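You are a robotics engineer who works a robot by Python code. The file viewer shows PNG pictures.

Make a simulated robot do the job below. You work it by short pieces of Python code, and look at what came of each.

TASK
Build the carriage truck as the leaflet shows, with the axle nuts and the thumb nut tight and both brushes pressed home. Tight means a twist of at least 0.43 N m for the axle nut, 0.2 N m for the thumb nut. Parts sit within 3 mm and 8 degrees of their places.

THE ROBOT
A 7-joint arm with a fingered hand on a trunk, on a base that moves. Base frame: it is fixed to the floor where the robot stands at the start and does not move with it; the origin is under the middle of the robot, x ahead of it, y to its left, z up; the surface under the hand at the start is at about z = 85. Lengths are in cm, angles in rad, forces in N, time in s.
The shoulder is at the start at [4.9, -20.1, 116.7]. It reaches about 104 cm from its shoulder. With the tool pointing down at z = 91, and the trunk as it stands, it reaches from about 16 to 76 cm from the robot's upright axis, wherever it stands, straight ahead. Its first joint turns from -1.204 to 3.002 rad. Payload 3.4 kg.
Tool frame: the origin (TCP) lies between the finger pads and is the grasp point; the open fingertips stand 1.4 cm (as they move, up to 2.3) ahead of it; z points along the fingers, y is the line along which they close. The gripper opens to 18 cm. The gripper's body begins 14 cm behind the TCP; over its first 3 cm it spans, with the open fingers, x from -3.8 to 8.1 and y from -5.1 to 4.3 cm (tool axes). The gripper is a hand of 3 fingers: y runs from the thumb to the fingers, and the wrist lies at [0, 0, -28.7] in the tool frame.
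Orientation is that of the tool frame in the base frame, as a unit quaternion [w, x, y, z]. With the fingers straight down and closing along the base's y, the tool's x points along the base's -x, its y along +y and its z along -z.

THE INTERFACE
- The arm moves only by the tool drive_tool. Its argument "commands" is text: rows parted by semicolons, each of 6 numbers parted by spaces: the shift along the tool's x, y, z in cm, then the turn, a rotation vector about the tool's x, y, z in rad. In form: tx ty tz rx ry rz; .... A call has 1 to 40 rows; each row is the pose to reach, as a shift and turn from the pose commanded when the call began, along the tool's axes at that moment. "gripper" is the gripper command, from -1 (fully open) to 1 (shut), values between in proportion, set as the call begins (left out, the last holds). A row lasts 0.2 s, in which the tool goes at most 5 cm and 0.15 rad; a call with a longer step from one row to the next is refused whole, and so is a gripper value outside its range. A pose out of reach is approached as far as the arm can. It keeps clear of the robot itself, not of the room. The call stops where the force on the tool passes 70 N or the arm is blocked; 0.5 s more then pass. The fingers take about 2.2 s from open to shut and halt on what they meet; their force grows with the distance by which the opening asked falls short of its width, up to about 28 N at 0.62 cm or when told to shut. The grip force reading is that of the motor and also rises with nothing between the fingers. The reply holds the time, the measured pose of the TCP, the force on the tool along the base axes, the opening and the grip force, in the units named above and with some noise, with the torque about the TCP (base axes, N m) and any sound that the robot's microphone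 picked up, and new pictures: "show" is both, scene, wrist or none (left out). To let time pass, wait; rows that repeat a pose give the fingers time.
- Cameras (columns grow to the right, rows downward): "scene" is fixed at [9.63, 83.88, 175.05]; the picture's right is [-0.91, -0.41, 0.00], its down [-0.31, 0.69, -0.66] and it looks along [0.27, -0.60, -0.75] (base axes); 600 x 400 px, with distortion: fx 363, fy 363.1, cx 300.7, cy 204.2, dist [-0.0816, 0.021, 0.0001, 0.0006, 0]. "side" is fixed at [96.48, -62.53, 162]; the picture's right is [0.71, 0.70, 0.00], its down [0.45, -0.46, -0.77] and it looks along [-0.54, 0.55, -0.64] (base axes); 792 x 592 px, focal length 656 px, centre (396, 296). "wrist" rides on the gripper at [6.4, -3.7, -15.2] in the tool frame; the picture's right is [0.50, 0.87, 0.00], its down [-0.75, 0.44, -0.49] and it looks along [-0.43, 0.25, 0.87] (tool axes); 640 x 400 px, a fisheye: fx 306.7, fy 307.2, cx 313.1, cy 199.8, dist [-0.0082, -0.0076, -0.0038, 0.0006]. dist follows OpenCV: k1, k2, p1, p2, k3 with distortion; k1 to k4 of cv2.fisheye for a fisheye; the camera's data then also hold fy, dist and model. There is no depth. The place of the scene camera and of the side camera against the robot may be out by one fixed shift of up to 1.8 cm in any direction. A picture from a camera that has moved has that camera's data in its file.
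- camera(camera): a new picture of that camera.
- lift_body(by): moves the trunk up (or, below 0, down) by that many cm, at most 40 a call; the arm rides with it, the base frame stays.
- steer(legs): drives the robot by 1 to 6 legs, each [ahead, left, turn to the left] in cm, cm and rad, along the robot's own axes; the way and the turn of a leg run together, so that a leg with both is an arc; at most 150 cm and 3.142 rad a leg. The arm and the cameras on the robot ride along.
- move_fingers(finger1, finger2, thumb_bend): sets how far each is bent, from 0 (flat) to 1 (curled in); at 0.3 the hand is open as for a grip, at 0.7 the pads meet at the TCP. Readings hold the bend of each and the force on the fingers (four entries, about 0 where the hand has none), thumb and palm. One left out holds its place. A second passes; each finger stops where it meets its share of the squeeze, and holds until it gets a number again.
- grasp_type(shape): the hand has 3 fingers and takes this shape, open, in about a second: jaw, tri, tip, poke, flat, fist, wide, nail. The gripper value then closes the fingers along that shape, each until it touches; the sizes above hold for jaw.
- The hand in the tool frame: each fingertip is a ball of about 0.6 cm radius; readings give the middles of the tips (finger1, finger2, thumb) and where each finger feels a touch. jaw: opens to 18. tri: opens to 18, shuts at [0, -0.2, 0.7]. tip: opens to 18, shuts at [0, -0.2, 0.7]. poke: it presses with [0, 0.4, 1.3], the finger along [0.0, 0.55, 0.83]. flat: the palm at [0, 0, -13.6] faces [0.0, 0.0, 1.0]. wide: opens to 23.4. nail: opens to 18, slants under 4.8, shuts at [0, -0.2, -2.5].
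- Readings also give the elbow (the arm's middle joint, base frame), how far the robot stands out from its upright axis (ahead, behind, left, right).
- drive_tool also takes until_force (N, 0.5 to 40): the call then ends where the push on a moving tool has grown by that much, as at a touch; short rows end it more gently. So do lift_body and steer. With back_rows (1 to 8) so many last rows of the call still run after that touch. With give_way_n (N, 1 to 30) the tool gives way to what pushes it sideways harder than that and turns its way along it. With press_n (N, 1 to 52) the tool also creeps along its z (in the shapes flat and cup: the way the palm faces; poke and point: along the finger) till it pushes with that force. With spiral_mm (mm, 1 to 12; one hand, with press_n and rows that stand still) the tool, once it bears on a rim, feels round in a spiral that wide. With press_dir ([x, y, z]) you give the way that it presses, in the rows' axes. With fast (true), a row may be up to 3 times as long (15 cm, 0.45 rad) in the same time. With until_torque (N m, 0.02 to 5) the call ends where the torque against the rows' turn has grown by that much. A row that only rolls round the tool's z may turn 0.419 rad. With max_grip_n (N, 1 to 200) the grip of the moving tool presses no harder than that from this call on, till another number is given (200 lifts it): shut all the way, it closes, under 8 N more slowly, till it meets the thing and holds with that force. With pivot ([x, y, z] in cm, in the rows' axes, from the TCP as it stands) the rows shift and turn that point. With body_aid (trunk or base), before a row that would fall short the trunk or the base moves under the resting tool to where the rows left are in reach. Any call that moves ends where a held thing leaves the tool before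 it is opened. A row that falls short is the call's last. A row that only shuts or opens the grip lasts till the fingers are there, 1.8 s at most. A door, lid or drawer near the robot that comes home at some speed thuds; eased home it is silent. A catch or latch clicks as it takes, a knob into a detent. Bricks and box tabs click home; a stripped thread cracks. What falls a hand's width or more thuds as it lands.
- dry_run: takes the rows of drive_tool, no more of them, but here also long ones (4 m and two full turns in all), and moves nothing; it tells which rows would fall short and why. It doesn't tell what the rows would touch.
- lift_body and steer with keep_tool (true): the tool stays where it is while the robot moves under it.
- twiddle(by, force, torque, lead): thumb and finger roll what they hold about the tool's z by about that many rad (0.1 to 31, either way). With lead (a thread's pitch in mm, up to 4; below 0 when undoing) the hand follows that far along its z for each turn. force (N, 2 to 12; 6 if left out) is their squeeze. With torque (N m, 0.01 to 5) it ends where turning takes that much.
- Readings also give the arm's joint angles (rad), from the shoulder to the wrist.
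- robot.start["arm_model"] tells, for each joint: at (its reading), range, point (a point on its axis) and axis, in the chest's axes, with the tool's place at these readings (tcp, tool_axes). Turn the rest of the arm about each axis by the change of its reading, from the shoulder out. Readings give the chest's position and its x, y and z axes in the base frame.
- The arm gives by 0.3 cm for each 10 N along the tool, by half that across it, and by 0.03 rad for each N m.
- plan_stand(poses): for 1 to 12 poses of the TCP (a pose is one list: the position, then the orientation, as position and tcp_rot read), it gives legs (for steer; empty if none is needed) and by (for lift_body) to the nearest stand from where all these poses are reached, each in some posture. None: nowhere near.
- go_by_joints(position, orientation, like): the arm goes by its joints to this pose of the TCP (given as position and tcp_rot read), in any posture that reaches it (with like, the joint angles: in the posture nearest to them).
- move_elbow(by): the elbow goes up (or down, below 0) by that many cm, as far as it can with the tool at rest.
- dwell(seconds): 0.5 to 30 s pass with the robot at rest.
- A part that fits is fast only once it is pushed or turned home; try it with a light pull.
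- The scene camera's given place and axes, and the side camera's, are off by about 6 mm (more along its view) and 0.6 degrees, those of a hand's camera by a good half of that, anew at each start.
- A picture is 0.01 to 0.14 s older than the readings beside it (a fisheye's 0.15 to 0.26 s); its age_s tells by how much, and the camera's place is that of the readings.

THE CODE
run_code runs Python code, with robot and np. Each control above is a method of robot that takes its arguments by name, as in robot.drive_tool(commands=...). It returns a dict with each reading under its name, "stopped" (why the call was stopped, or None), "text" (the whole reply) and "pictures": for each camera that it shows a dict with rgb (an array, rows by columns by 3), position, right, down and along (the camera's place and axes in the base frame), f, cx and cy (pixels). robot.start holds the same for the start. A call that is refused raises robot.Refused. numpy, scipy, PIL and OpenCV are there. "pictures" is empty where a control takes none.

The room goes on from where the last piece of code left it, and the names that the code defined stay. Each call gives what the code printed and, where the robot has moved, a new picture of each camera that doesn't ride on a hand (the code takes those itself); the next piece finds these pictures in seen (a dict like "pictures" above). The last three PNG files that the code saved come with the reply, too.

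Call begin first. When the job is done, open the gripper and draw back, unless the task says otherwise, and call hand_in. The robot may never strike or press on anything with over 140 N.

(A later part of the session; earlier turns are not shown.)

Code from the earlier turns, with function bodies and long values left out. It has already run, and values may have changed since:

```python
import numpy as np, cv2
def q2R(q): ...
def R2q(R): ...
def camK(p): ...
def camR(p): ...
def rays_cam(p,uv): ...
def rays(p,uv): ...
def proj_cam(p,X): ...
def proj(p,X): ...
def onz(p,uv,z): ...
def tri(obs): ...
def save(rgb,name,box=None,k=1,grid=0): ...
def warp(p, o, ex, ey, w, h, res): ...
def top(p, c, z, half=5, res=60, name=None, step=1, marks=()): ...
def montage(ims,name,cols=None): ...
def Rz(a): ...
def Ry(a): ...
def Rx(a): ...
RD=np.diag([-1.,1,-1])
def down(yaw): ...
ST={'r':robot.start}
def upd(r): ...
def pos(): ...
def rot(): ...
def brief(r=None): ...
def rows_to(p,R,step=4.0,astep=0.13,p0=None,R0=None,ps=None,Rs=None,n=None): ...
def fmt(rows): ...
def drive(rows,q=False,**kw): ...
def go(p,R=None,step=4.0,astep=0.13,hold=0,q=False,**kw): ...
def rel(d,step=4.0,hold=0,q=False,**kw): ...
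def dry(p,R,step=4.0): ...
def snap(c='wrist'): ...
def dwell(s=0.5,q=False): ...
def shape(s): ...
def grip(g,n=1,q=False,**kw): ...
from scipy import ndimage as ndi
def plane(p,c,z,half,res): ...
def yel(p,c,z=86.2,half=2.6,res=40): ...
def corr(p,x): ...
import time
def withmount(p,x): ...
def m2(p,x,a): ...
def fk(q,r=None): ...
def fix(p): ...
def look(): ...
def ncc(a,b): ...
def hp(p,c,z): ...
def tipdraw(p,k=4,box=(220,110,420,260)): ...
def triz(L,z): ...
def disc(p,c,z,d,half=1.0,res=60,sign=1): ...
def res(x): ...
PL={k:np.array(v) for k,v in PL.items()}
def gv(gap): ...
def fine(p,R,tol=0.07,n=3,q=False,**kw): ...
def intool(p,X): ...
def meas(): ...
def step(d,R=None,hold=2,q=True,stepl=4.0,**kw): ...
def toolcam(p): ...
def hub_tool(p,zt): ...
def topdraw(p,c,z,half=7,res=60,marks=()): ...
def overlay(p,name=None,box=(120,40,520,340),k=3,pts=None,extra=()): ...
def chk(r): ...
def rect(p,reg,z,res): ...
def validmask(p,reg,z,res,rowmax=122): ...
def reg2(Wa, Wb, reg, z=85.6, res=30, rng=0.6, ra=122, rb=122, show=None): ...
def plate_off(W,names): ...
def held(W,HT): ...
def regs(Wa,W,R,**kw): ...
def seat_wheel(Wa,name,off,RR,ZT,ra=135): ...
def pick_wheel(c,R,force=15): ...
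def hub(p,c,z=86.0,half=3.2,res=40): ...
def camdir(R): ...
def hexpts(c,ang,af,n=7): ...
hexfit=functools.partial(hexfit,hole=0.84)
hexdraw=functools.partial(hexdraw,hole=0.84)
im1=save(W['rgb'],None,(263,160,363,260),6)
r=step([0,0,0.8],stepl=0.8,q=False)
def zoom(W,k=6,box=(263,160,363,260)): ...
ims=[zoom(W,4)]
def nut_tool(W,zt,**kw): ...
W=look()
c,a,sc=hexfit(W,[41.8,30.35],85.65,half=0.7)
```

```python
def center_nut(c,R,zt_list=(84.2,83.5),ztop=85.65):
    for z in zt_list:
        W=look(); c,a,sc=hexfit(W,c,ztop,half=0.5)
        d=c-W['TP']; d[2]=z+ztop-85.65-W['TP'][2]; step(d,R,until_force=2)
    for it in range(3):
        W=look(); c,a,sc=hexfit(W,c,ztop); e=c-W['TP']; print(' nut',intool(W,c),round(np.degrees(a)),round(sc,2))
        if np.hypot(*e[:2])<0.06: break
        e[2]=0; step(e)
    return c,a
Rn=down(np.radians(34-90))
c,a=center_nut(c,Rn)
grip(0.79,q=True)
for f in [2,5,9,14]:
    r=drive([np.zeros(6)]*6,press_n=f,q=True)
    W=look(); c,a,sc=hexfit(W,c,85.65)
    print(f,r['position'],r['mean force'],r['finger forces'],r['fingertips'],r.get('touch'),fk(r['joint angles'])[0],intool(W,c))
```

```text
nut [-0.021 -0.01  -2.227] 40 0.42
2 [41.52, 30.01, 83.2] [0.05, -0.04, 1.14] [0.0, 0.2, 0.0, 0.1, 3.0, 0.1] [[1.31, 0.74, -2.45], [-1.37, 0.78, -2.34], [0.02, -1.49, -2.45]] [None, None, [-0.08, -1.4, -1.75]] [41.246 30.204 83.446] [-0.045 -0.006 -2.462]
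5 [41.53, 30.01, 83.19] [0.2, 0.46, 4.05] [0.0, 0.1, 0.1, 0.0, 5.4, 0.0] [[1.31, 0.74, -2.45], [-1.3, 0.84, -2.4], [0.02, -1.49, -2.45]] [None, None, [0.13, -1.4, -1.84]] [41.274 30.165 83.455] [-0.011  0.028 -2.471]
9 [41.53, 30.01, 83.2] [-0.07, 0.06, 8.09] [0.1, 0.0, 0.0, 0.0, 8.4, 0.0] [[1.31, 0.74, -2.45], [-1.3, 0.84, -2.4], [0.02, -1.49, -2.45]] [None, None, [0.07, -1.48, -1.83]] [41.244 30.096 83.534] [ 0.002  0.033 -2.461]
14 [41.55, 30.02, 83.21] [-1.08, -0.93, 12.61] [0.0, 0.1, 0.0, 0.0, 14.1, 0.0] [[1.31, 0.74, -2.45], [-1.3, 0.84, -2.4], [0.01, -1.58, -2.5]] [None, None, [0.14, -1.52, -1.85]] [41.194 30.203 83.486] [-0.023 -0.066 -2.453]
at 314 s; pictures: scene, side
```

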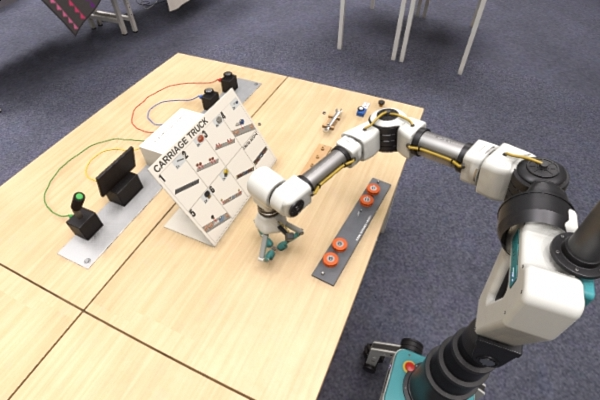

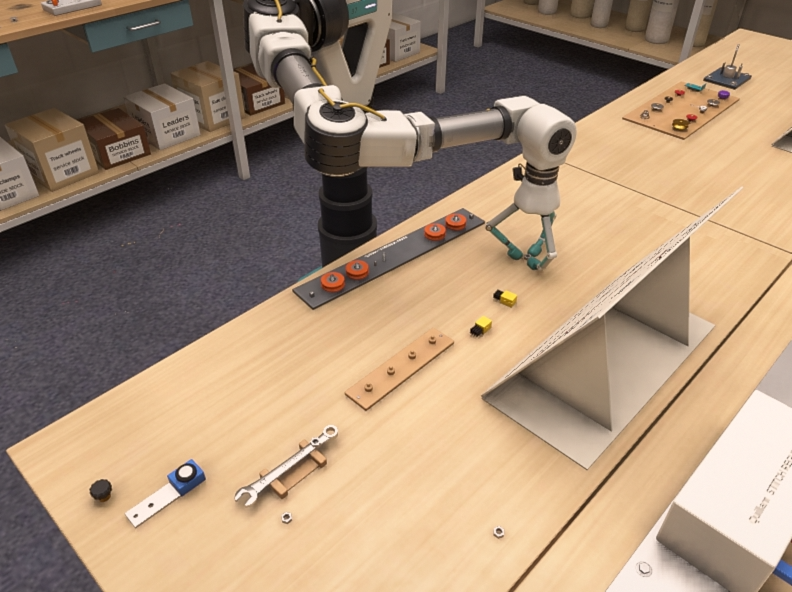

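```python
r=drive([np.zeros(6)]*5,press_n=3,q=True)
tilt=0
for i in range(5):
    v=np.array([0,0,0,0.02,0,0]); tilt+=0.02
    r=drive([v]*5,press_n=4,pivot=[0,-1.45,-1.8],q=True)
    print(round(tilt,2),r['position'],r['mean force'],r['finger forces'],r['fingertips'],r.get('touch'),rot()[2])
    if r['finger forces'][0]+r['finger forces'][1]>1.2: break
W=look(); save(W['rgb'],'w.png',(238,135,388,285),5)
```

```text
0.02 [41.46, 30.04, 83.09] [0.12, 0.88, 2.62] [0.0, 0.3, 0.0, 0.0, 2.7, 0.0] [[1.31, 0.74, -2.45], [-1.3, 0.84, -2.4], [0.04, -1.59, -2.52]] [None, None, [0.2, -1.45, -1.78]] [-0.007 -0.021 -1.   ]
0.04 [41.35, 30.0, 83.17] [-1.0, -0.84, 4.91] [0.0, 0.0, 0.0, 0.0, 5.3, 0.0] [[1.41, 0.78, -2.47], [-1.43, 0.8, -2.55], [-0.02, -1.56, -2.44]] [None, None, [0.09, -1.46, -1.76]] [-0.003 -0.039 -0.999]
0.06 [41.43, 29.99, 83.22] [-0.3, -0.26, 2.68] [0.3, 1.8, 0.0, 0.1, 1.2, 0.0] [[1.41, 0.78, -2.47], [-1.31, 0.7, -2.52], [-0.01, -1.45, -2.52]] [None, [-1.25, 0.82, -1.9], [-0.04, -1.36, -1.8]] [-0.001 -0.056 -0.998]
at 319 s; pictures: scene, side, w.png
```

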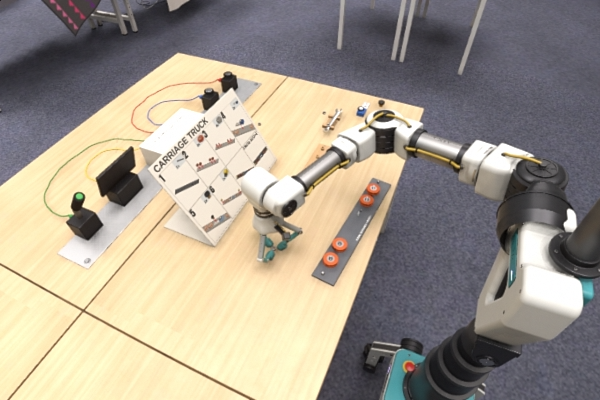

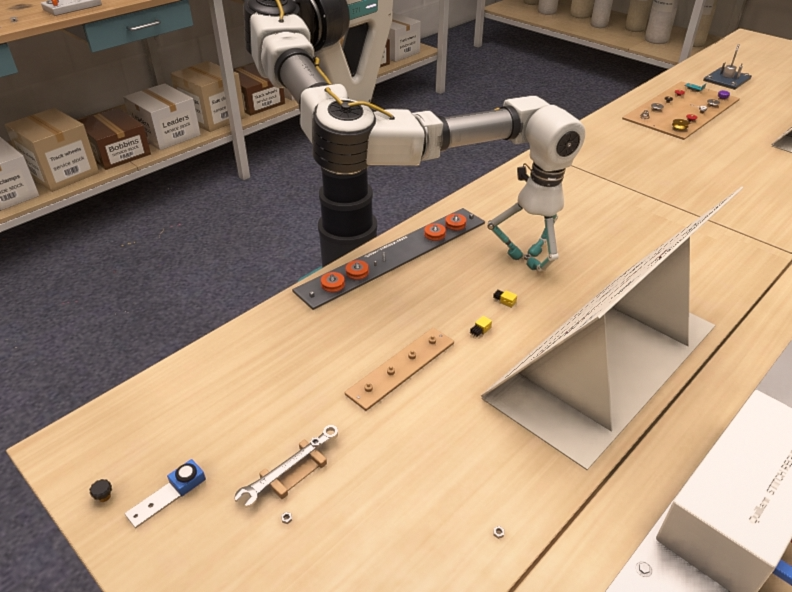

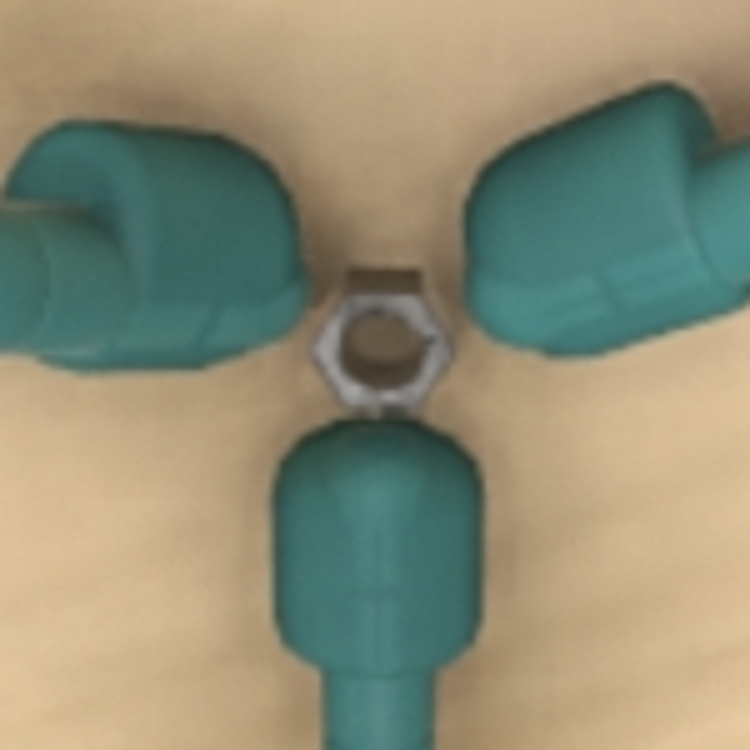

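```python
v=np.array([0,0,0,0.012,0,0]); r=drive([v]*3,press_n=3,pivot=[0,0,-1.85],q=True)
r=drive([np.zeros(6)]*4,gripper=1,max_grip_n=4,press_n=3); print(r['fingertips'],r.get('touch'))
r=drive([np.zeros(6)]*4,press_n=5); print(r['fingertips'],r.get('touch'))
W=look(); ims=[zoom(W,4)]; c,a,sc=hexfit(W,c,85.65); print(intool(W,c),sc)
r=step([0,0,0.6],stepl=0.8,q=False); print(r.get('touch'))
for i in range(3):
    W=look(); ims.append(zoom(W,4)); print(nut_tool(W,-2.5))
    r=dwell(2,q=True); print(r['finger_gap'],r['finger forces'],r.get('touch'))
W=look(); ims.append(zoom(W,4)); print(nut_tool(W,-2.5))
montage(ims,'m.png')
```

```text
t 321.3 p [41.38, 30.01, 83.16] z [-0.058 -0.041 -0.997] yaw -0.979 F [-0.2, -0.7, 3.1] T [0.01, -0.01, 0.03] gap 1.03 gf 3.6 ff [3.8, 3.9, 0.1, 0.0, 3.6, 0.0] stop None
[[0.99, 0.53, -2.48], [-0.97, 0.63, -2.56], [-0.01, -1.06, -2.52]] [[0.8, 0.52, -2.39], [-0.77, 0.54, -2.36], [0.08, -0.69, -2.4]]
t 322.3 p [41.26, 30.07, 83.05] z [-0.058 -0.041 -0.997] yaw -0.979 F [-0.6, 0.1, 5.0] T [-0.03, -0.03, 0.0] gap 1.03 gf 3.8 ff [4.8, 4.4, 0.0, 0.1, 4.5, 0.1] stop None
[[0.99, 0.53, -2.48], [-0.97, 0.63, -2.56], [-0.01, -1.06, -2.52]] [[0.88, 0.58, -2.27], [-0.82, 0.66, -2.32], [0.06, -0.68, -2.24]]
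[ 0.008  0.017 -2.603] 0.3522783325528708
t 323.1 p [41.33, 29.99, 83.66] z [-0.058 -0.041 -0.997] yaw -0.979 F [0.8, 0.0, 0.0] T [0.01, -0.01, 0.02] gap 1.02 gf 3.7 ff [2.8, 2.8, 0.0, 0.0, 2.8, 0.1] stop None
[[0.63, 0.32, -2.53], [-0.59, 0.35, -2.45], [-0.01, -0.54, -2.49]]
(array([-0.017,  0.033, -2.5  ]), 0.4537856055185257, 0.35946291613585124)
1.02 [2.7, 2.8, 0.1, 0.1, 2.9, 0.1] [[0.63, 0.29, -2.47], [-0.58, 0.35, -2.53], [-0.01, -0.59, -2.44]]
(array([-0.017,  0.033, -2.5  ]), 0.4537856055185257, 0.3706163925558143)
1.02 [3.1, 3.4, 0.0, 0.1, 2.7, 0.1] [[0.64, 0.29, -2.51], [-0.61, 0.36, -2.53], [0.0, -0.51, -2.38]]
(array([-0.017,  0.05 , -2.5  ]), 0.4537856055185257, 0.335119633576809)
1.11 [3.0, 3.0, 0.0, 0.1, 2.3, 0.1] [[0.52, 0.36, -2.54], [-0.49, 0.27, -2.47], [-0.03, -0.66, -2.48]]
(array([-0.017, -0.   , -2.5  ]), 0.5235987755982988, 0.40933932640065807)
at 329 s; pictures: scene, side, m.png
```

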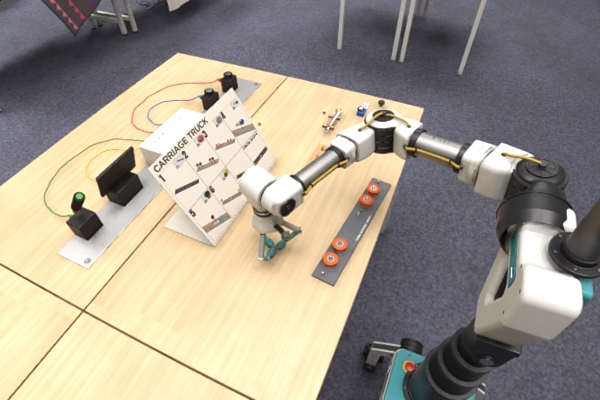

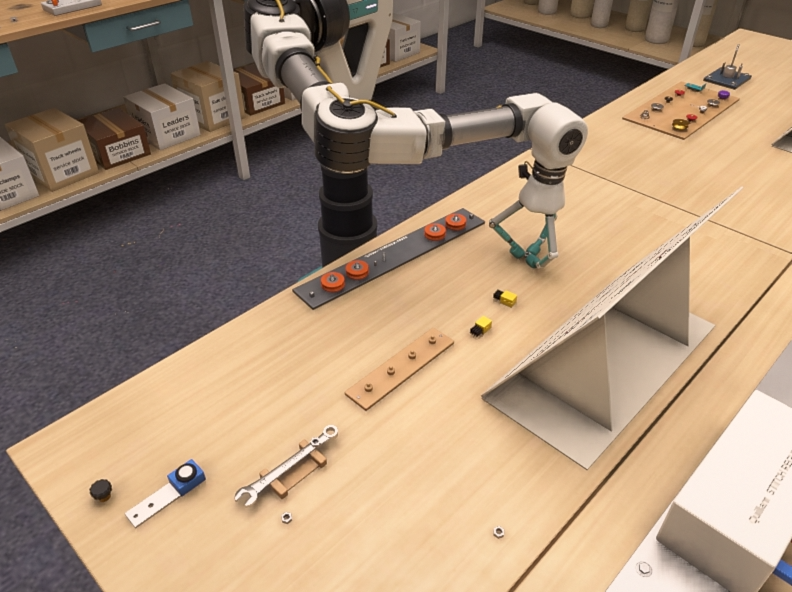

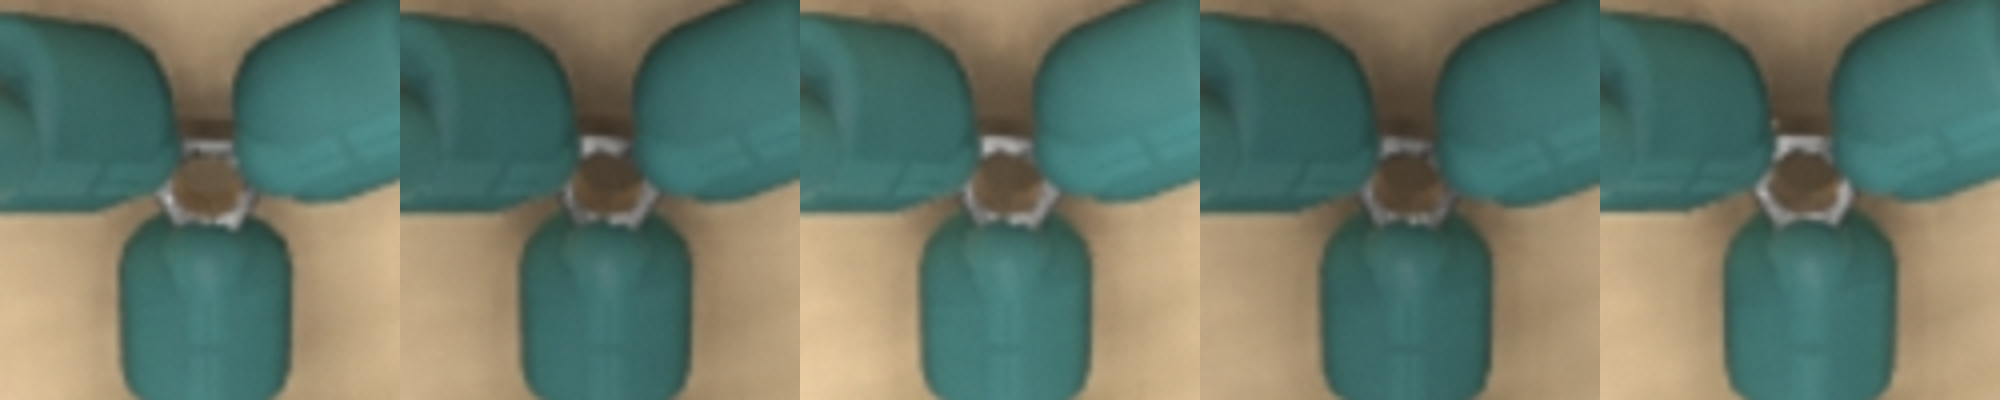

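```python
ims=[]
for d in [(-4,-1,0.2),(-4,-1,0),(-2,0,0)]:
    r=chk(step(d,stepl=1,q=False)); W=look(); ims.append(zoom(W,4)); print(nut_tool(W,-2.5),r.get('touch'))
r=dwell(8); W=look(); ims.append(zoom(W,4)); print(nut_tool(W,-2.5),r.get('touch'))
montage(ims,'m.png'); overlay(W,'w.png',box=(120,0,520,300))
```

```text
t 330.5 p [37.48, 28.98, 83.83] z [-0.058 -0.041 -0.997] yaw -0.979 F [-0.3, 0.0, -0.3] T [0.0, 0.01, 0.02] gap 1.1 gf 4.1 ff [2.7, 2.8, 0.1, 0.0, 2.2, 0.1] stop None
(array([-0.05 , -0.017, -2.5  ]), 0.4537856055185257, 0.361947478700463) [[0.52, 0.34, -2.48], [-0.62, 0.21, -2.49], [0.03, -0.66, -2.4]]
t 332.2 p [33.3, 28.0, 83.82] z [-0.058 -0.041 -0.997] yaw -0.979 F [0.3, 0.2, 0.2] T [-0.02, 0.0, 0.0] gap 1.11 gf 4.4 ff [2.8, 2.7, 0.0, 0.0, 2.4, 0.0] stop None
(array([-0.05 , -0.017, -2.5  ]), 0.4537856055185257, 0.3655572475352705) [[0.5, 0.32, -2.55], [-0.64, 0.35, -2.51], [-0.02, -0.63, -2.37]]
t 333.2 p [31.29, 27.94, 83.77] z [-0.058 -0.041 -0.997] yaw -0.979 F [-0.5, -0.5, -0.2] T [0.03, -0.01, 0.0] gap 1.17 gf 3.6 ff [2.9, 2.7, 0.0, 0.0, 2.4, 0.0] stop None
(array([-0.05 , -0.017, -2.5  ]), 0.4537856055185257, 0.3638164316088912) [[0.46, 0.29, -2.44], [-0.59, 0.29, -2.47], [0.02, -0.77, -2.45]]
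t 341.2 p [31.32, 27.81, 83.79] z [-0.058 -0.041 -0.997] yaw -0.979 F [0.3, 0.3, 2.3] T [0.01, 0.03, 0.01] gap 0.0 gf 4.3 ff [0.0, 0.1, 0.0, 0.0, 0.0, 0.0] stop None
(array([-0.15, -0.3 , -2.5 ]), 1.0122909661567112, 0.16291622547873152) None
at 341 s; pictures: scene, side, m.png, w.png
```

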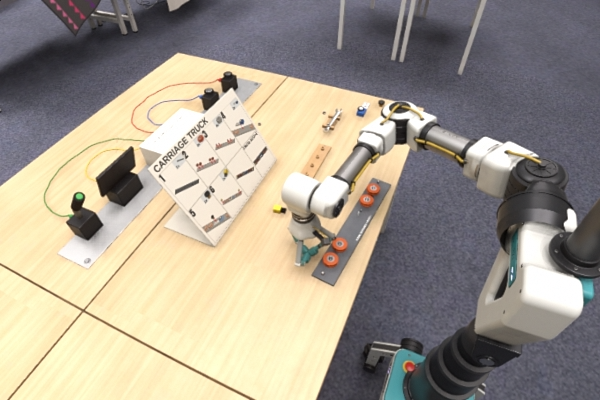

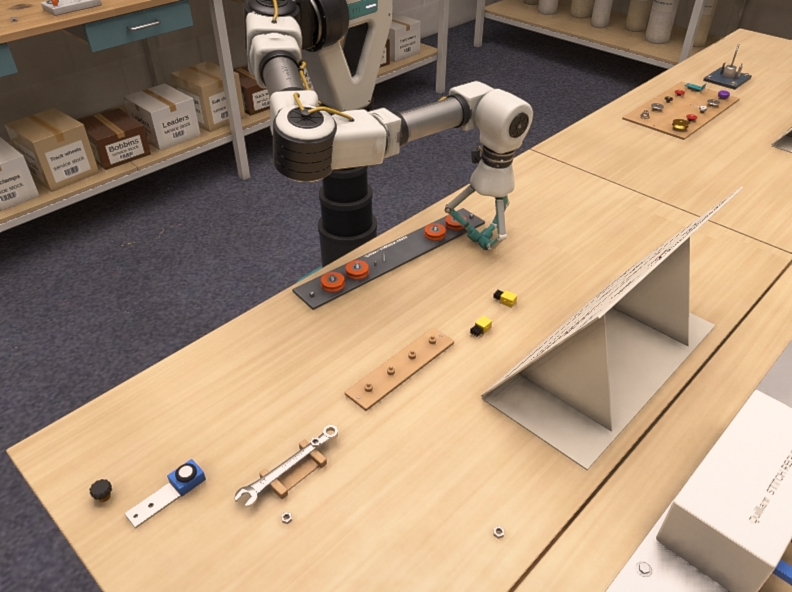

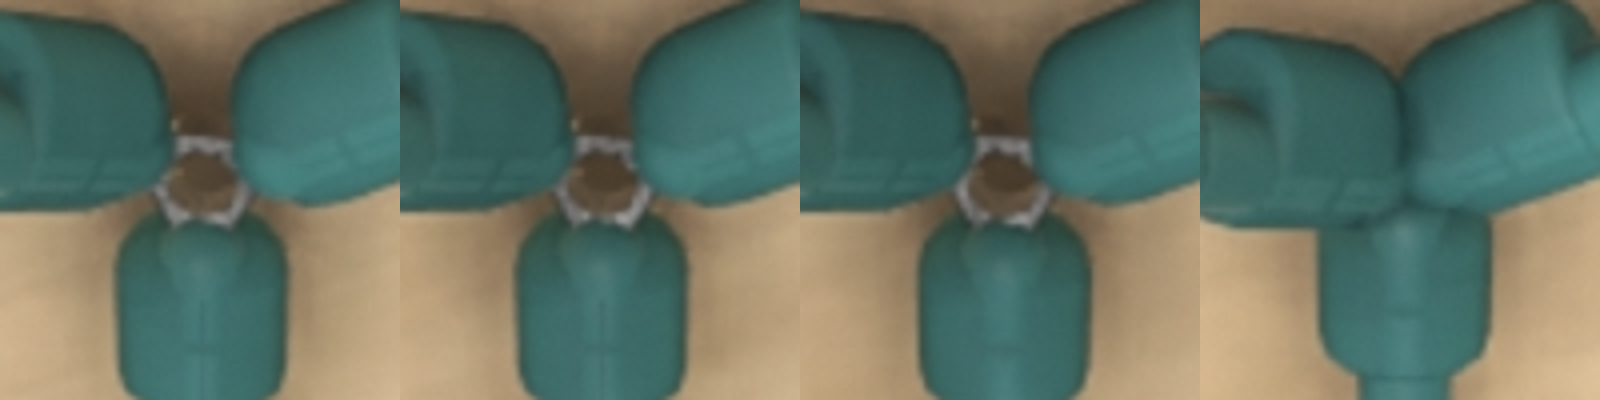

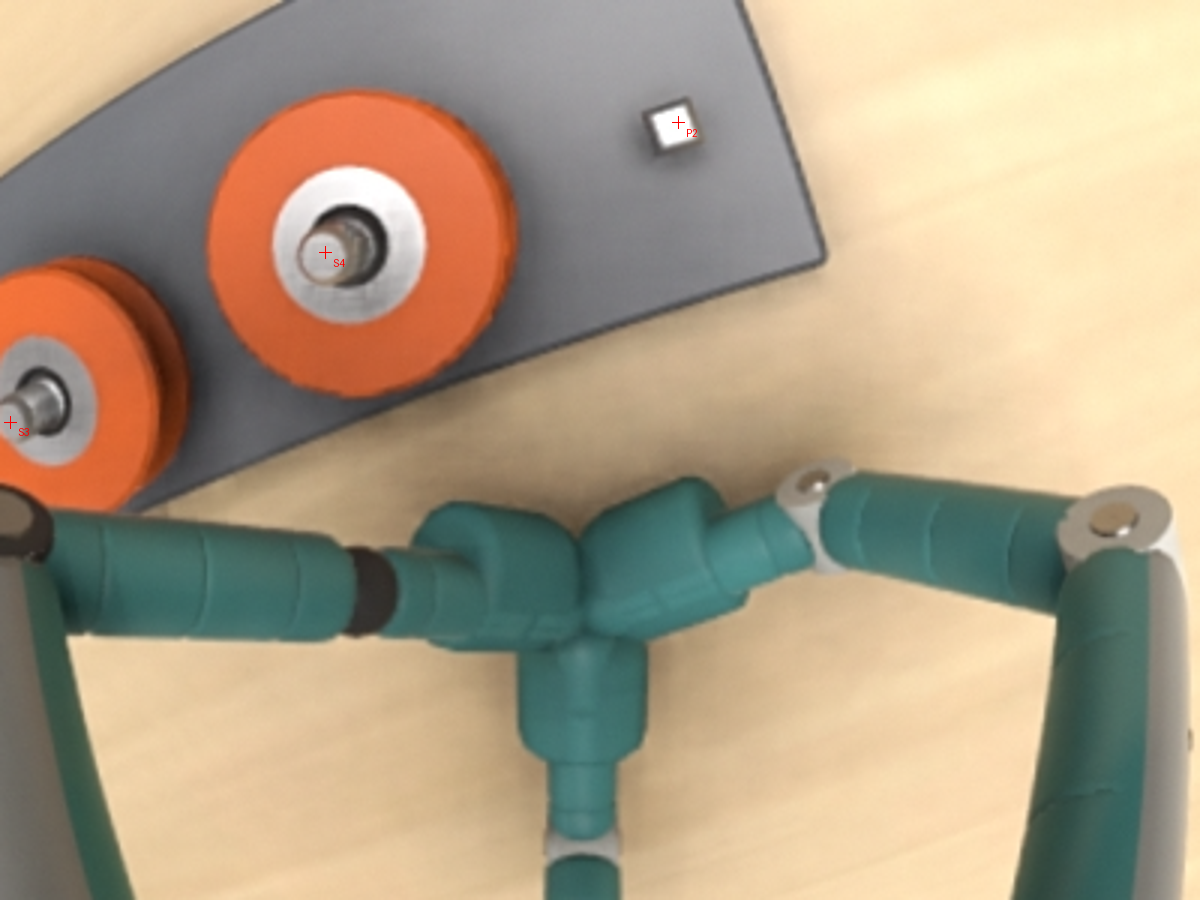

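```python
step([0,0,1.2],q=False); grip(0.73,max_grip_n=200)
W=look(); c,a,sc=hexfit(W,[31.4,28.0],85.65,half=0.8); print(c,np.degrees(a),sc,intool(W,c))
im1=hexdraw(W,c,a,half=2.5,res=120)
NC_,NA_=c,a
TILT=0.07
def Rnail(yaw): return down(yaw)@Rx(TILT)
NT=np.array([0,0.02,-2.55])   # nut top centre in the tool frame
yaw=a-np.pi/6
yaw=(yaw+np.pi/6)%(np.pi/3)-np.pi/6; print(yaw)
Rn=Rnail(yaw)
step([0,0,4])
def tcp_for(X,R,t=NT): return np.array(X,float)-R@t
go(tcp_for(PL['S4']+[0,0,2.0],Rn),Rn,hold=1)
go(tcp_for(PL['S4']+[0,0,1.0],Rn),Rn,step=0.5,hold=2)
Wa=look(); X,sc=disc(Wa,PL['S4'],88.7,0.66,half=0.4); print(X,sc,intool(Wa,X))
overlay(Wa,'w.png',box=(60,0,580,330),k=2.5)
montage([im1,top(Wa,X,88.7,half=1.5,res=200,marks=[(X[0],X[1],0.33)])],'m.png')
```

```text
t 342.1 p [31.46, 27.77, 84.7] z [-0.058 -0.041 -0.997] yaw -0.979 F [-0.7, -0.3, -0.6] T [0.0, 0.01, 0.0] gap 0.0 gf 3.3 ff [0.0, 0.1, 0.1, 0.0, 0.1, 0.0] stop stopped in row 3: the held thing left the tool; the commanded pose is now the measured one
t 343.0 p [31.45, 27.77, 84.68] z [-0.058 -0.041 -0.997] yaw -0.979 F [-0.1, 0.5, -0.1] T [-0.04, -0.03, -0.02] gap 2.48 gf 0.1 ff [0.0, 0.0, 0.0, 0.0, 0.0, 0.0] stop None
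[31.5   27.867 85.65 ] 34.0 0.501522834028981 [ 0.047  0.056 -0.999]
0.06981317007977328
t 346.9 p [24.42, 27.7, 88.26] z [ 0.008 -0.066 -0.998] yaw 0.07 F [0.3, 0.1, -0.4] T [0.0, 0.03, 0.01] gap 2.48 gf 0.0 ff [0.0, 0.0, 0.1, 0.1, 0.0, 0.1] stop None
t 347.9 p [24.61, 27.82, 87.34] z [ 0.005 -0.076 -0.997] yaw 0.072 F [-0.1, 0.1, -0.2] T [-0.01, -0.01, -0.01] gap 2.48 gf 0.0 ff [0.0, 0.0, 0.0, 0.1, 0.0, 0.1] stop None
[24.8  27.53 88.7 ] 58.36371994018555 [-0.153 -0.404 -1.386]
at 348 s; pictures: scene, side, w.png, m.png
```

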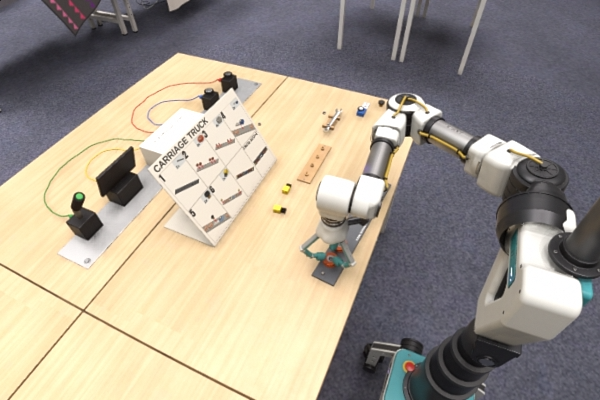

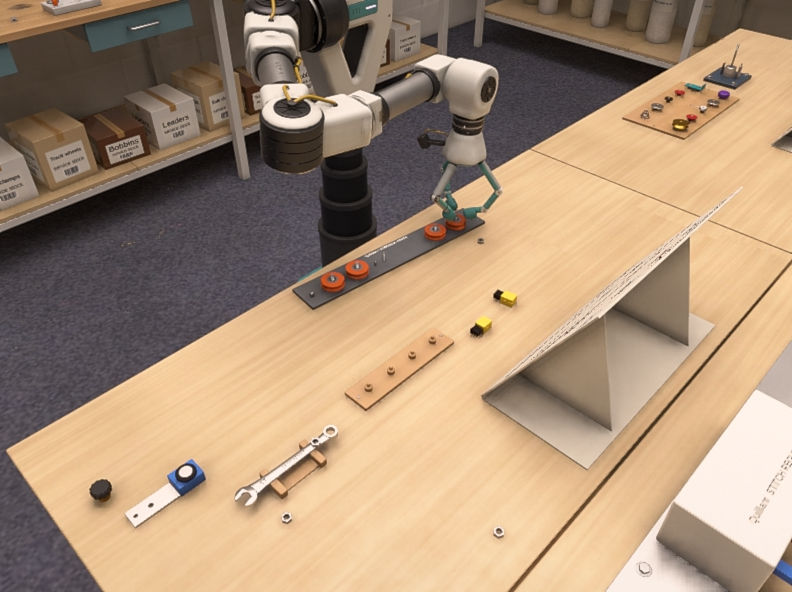

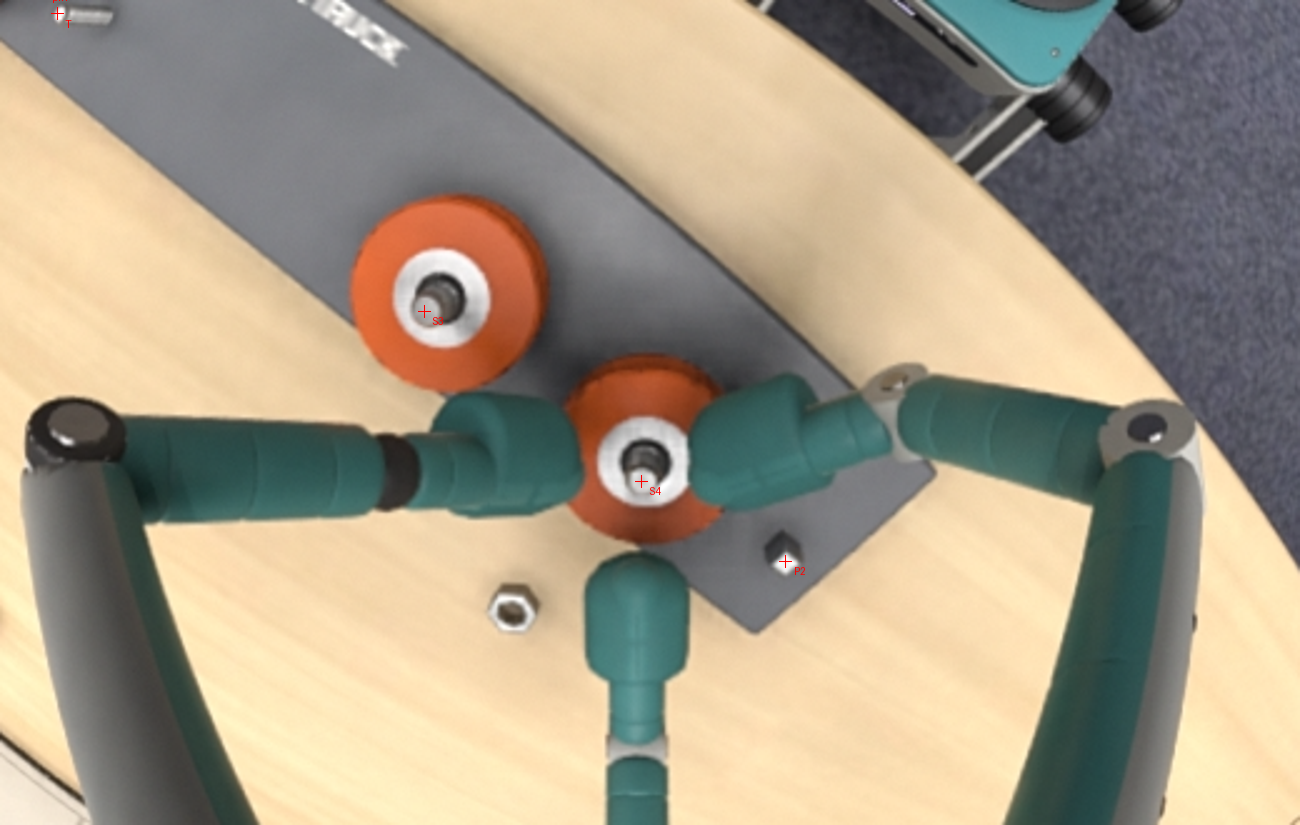

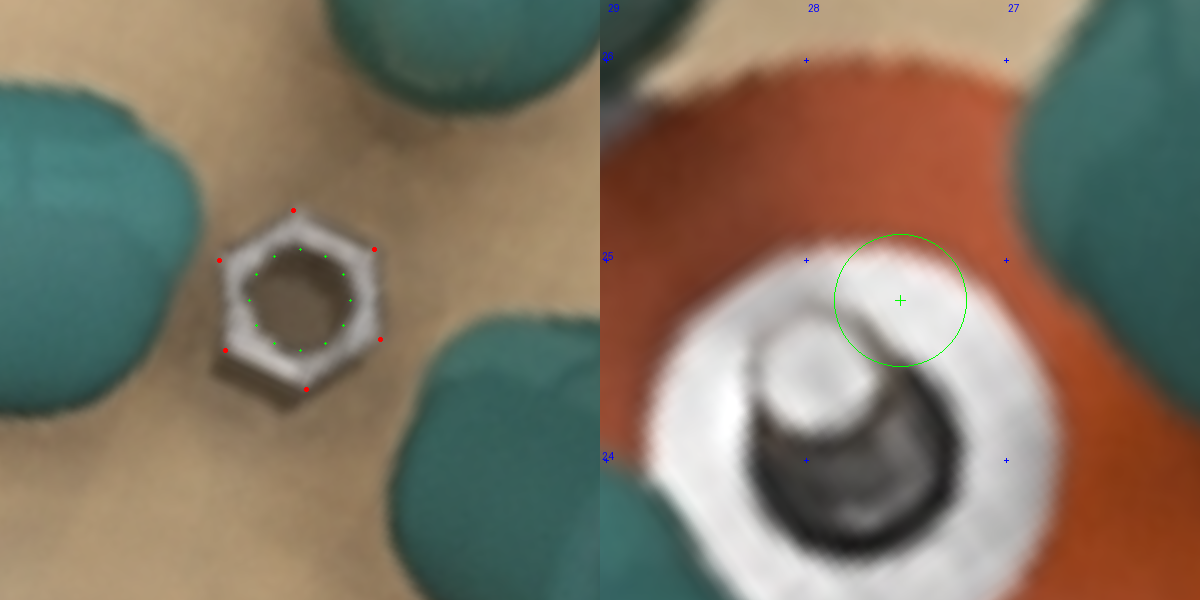

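```python
def ring(p,c,z,r0=0.32,half=0.3,res=80,sign=1,sig=2.5):
    H=half+r0+0.3; c=np.array(c[:2],float)
    a=np.log(plane(p,c,z,H,res).astype(np.float32).mean(2)+30)
    gx=-ndi.gaussian_filter(a,sig,order=(1,0)); gy=-ndi.gaussian_filter(a,sig,order=(0,1))
    th=np.linspace(0,2*np.pi,36,endpoint=False); N=np.c_[np.cos(th),np.sin(th)]
    o=np.arange(-half,half+1e-6,1/res); OX,OY=np.meshgrid(o,o,indexing='ij')
    I=np.rint((H-(OX[...,None]+N[:,0]*r0))*res).astype(int); J=np.rint((H-(OY[...,None]+N[:,1]*r0))*res).astype(int)
    g=-(gx[I,J]*N[:,0]+gy[I,J]*N[:,1])*sign
    S=(np.sign(g)*np.sqrt(np.abs(g))).mean(-1)
    i,j=np.unravel_index(np.argmax(S),S.shape)
    return np.array([c[0]+o[i],c[1]+o[j],z]),float(S.max())
Sa,sc=ring(Wa,PL['S4'],88.7); print(Sa,sc,intool(Wa,Sa))
S3a,sc=ring(Wa,PL['S3'],88.7); print(S3a,sc)
montage([top(Wa,X,88.7,half=1.2,res=200,marks=[(X[0],X[1],0.32)]) for X in (Sa,S3a)],'m.png')
t=time.time(); print(reg2(Wa,Wa,(20.5,27,19,25.2),z=87.4,rng=0.4,ra=152,rb=152,show='a.png'),time.time()-t)
```

```text
[24.39 27.92 88.7 ] 0.17298625762588643 [ 0.228  0.013 -1.418]
[23.562 22.225 88.7  ] 0.1303729916587767
(array([-0., -0.,  0.]), 1.0) 0.38761115074157715
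at 348 s; pictures: m.png, a.png
```

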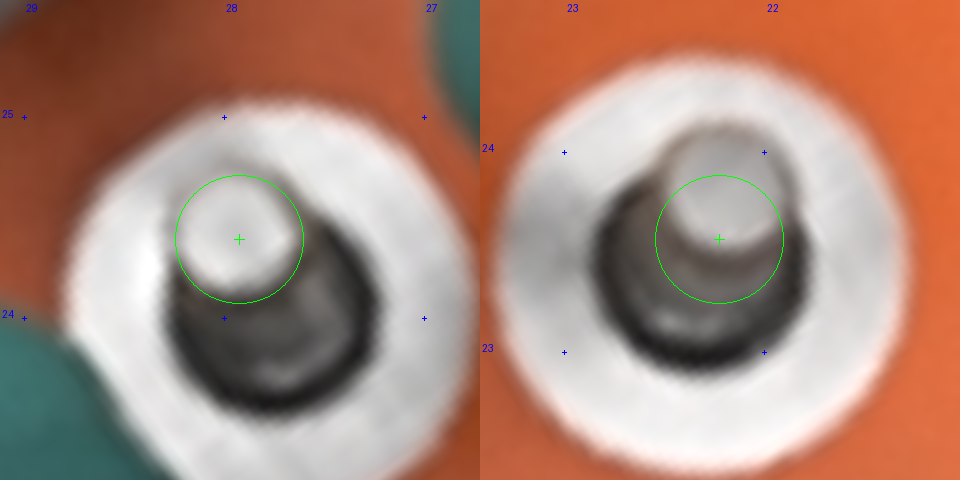

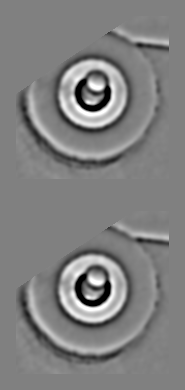

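```python
Sa=np.array([24.43,27.915,88.7])
def nutc(W): return W['TP']+W['TR']@NT
def pick_nut(c,R,ztop=85.65,force=4):
    go(tcp_for([c[0],c[1],ztop+2.5],R),R,hold=1,gripper=0.74,q=True)
    for h in (1.0,0.35):
        W=look(); c,a,sc=hexfit(W,c,ztop,half=0.5)
        step(c+[0,0,h]-nutc(W),R,until_force=2)
    for it in range(3):
        W=look(); c,a,sc=hexfit(W,c,ztop); e=c-nutc(W); print(' nut',e,round(np.degrees(a)),round(sc,2))
        if np.hypot(*e[:2])<0.08: break
        e[2]=0; step(e)
    grip(0.79,q=True)
    r=step([0,0,-0.7],stepl=0.1,until_force=2)
    r=drive([np.zeros(6)]*4,press_n=3,q=True); print(r['finger forces'],r.get('touch'))
    r=drive([np.zeros(6)]*4,gripper=1,max_grip_n=force,press_n=3,q=True)
    r=drive([np.zeros(6)]*4,press_n=5); print(r['fingertips'],r.get('touch'))
    W=look(); c,a,sc=hexfit(W,c,ztop); print(' held at',intool(W,c),round(np.degrees(a)),sc)
    return W,intool(W,c)
def path(pts,R,hold=2,**kw):
    rows=[]; p0=pos(); R0=rot(); ps=p0; Rs=R0
    for p,st in pts:
        rows+=rows_to(p,R,st,0.13,p0=p0,R0=R0,ps=ps,Rs=Rs); ps=np.array(p,float); Rs=R
    return drive(rows+[rows[-1]]*hold,**kw)
def to_stud(Wa,Sa,R,nt,reg,ra,zreg=87.4,via=()):
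    p0=pos(); hi=tcp_for(Sa+[0,0,1.7],R,nt); lo=tcp_for(Sa+[0,0,1.0],R,nt)
    chk(path([(p0+[0,0,0.8],0.8),([p0[0],p0[1],hi[2]],1.5),*via,(hi,2.0),(lo,0.35)],R))
    for it in range(3):
        W=look(); dd,sc=reg2(Wa,W,reg,z=zreg,rng=0.4,ra=ra,rb=ra)
        nt2,a,sc2=nut_tool(W,nt[2],angs=np.radians([26,30,34]))
        e=Sa+dd-(W['TP']+W['TR']@nt2); print('err',e,round(sc,2),nt2,round(sc2,2))
        if np.hypot(*e[:2])<0.06: break
        e[2]=0; chk(step(e,hold=1))
    return W,e
step([0,0,2])
W,nt=pick_nut(NC_,Rn); ims=[zoom(W,5)]
W,e=to_stud(Wa,Sa,Rn,nt,(20.5,27,19,25.2),152); ims.append(zoom(W,5))
r=step([0,0,-0.9],stepl=0.08,until_force=1.5,q=False)
W=look(); ims.append(zoom(W,5)); print(nut_tool(W,nt[2]), W['TP']+W['TR']@nt, r.get('touch'))
montage(ims,'m.png')
```

```text
nut [-0.086 -0.01  -0.42 ] 34 0.59
 nut [-0.016 -0.04  -0.41 ] 34 0.59
[2.6, 0.0, 0.1, 0.0, 0.1, 0.0] [[3.69, 2.13, -2.59], None, None]
t 358.5 p [31.45, 27.85, 83.29] z [ 0.005 -0.074 -0.997] yaw 0.074 F [-0.8, 0.6, 4.5] T [0.08, 0.09, -0.03] gap 0.94 gf 4.3 ff [6.1, 3.3, 0.0, 0.0, 3.6, 0.0] stop None
[[0.97, 0.57, -2.51], [-0.92, 0.57, -2.5], [0.02, -0.97, -2.49]] [[2.19, 1.3, -2.5], [-0.55, 0.38, -2.34], [0.0, -0.6, -2.28]]
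 held at [ 0.05   0.061 -2.358] 34 0.45112412793712486
t 361.2 p [24.26, 27.63, 87.13] z [ 0.006 -0.068 -0.998] yaw 0.068 F [0.1, -0.2, 2.1] T [0.02, -0.02, 0.0] gap 0.84 gf 3.2 ff [2.1, 2.1, 0.0, 0.1, 3.1, 0.0] stop None
err [ 0.344  0.299 -0.726] 0.92 [ 0.217 -0.2   -2.358] 0.39
err [-0.026 -0.003 -0.747] 0.97 [ 0.2   -0.167 -2.358] 0.34
t 364.1 p [24.76, 27.96, 86.77] z [ 0.006 -0.07  -0.998] yaw 0.068 F [0.8, 1.4, 1.0] T [-0.02, 0.03, -0.01] gap 0.61 gf 3.2 ff [1.6, 1.6, 0.0, 0.0, 1.4, 0.1] stop stopped in row 8: the held thing left the tool; the commanded pose is now the measured one
(array([ 0.3  , -0.25 , -2.358]), 0.5585053606381855, 0.31746689704729947) [24.628 28.198 89.052] [[0.61, 0.3, -1.94], [-0.44, 0.22, -1.9], [-0.31, -0.51, -1.9]]
at 364 s; pictures: scene, side, m.png
```

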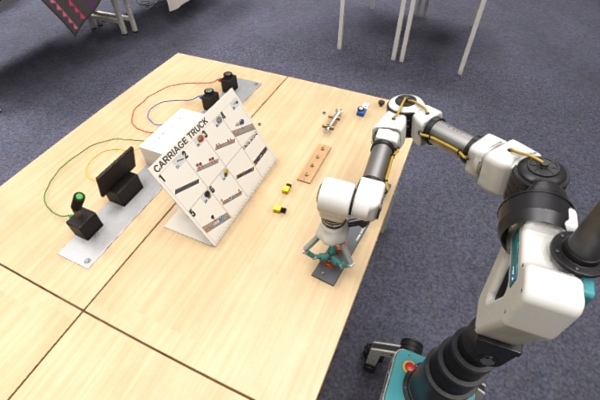

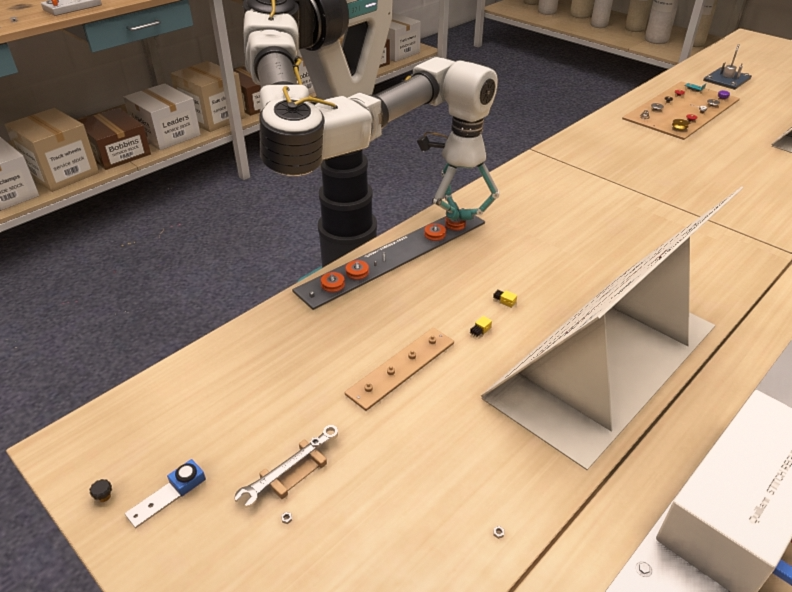

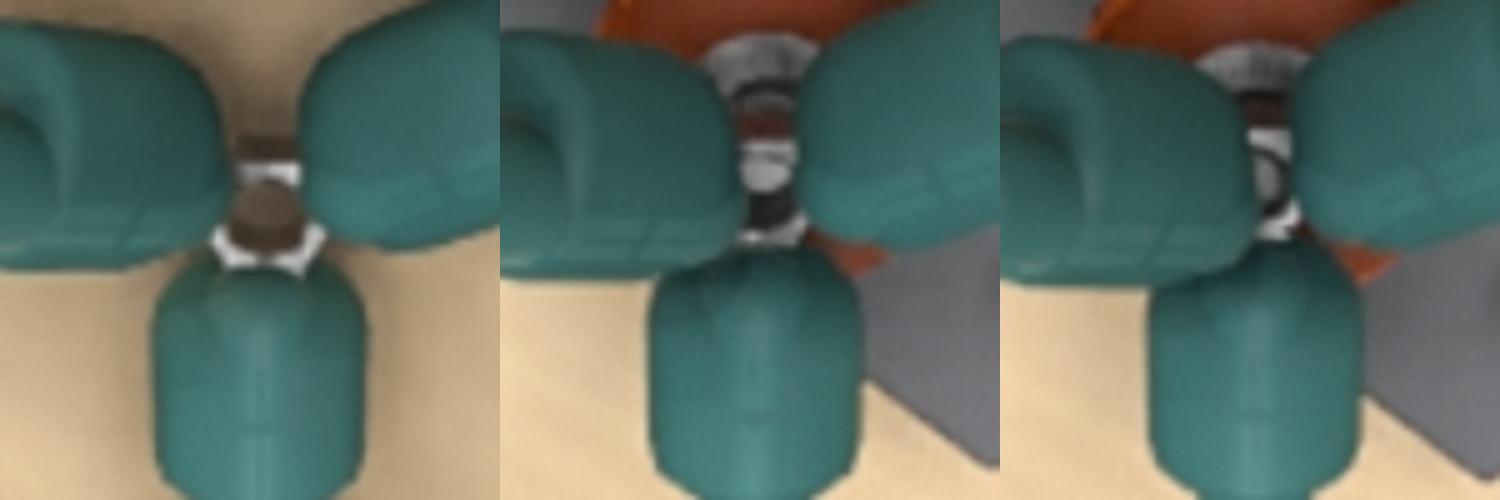

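```python
r=grip(0.73); W=look()
ims=[zoom(W,6)]
step([0,0,1.5],stepl=0.5); W1=look(); ims.append(zoom(W1,6,(263,130,363,230)))
montage(ims,'m.png')
Ds=snap('side'); save(Ds['rgb'],'s.png',(420,180,500,240),10)
```

```text
t 365.0 p [24.78, 27.94, 86.76] z [ 0.006 -0.07  -0.998] yaw 0.068 F [-0.1, -0.3, 0.6] T [-0.04, 0.01, 0.0] gap 2.33 gf 0.2 ff [0.0, 0.0, 0.0, 0.1, 0.0, 0.1] stop None
at 366 s; pictures: scene, side, m.png, s.png
```

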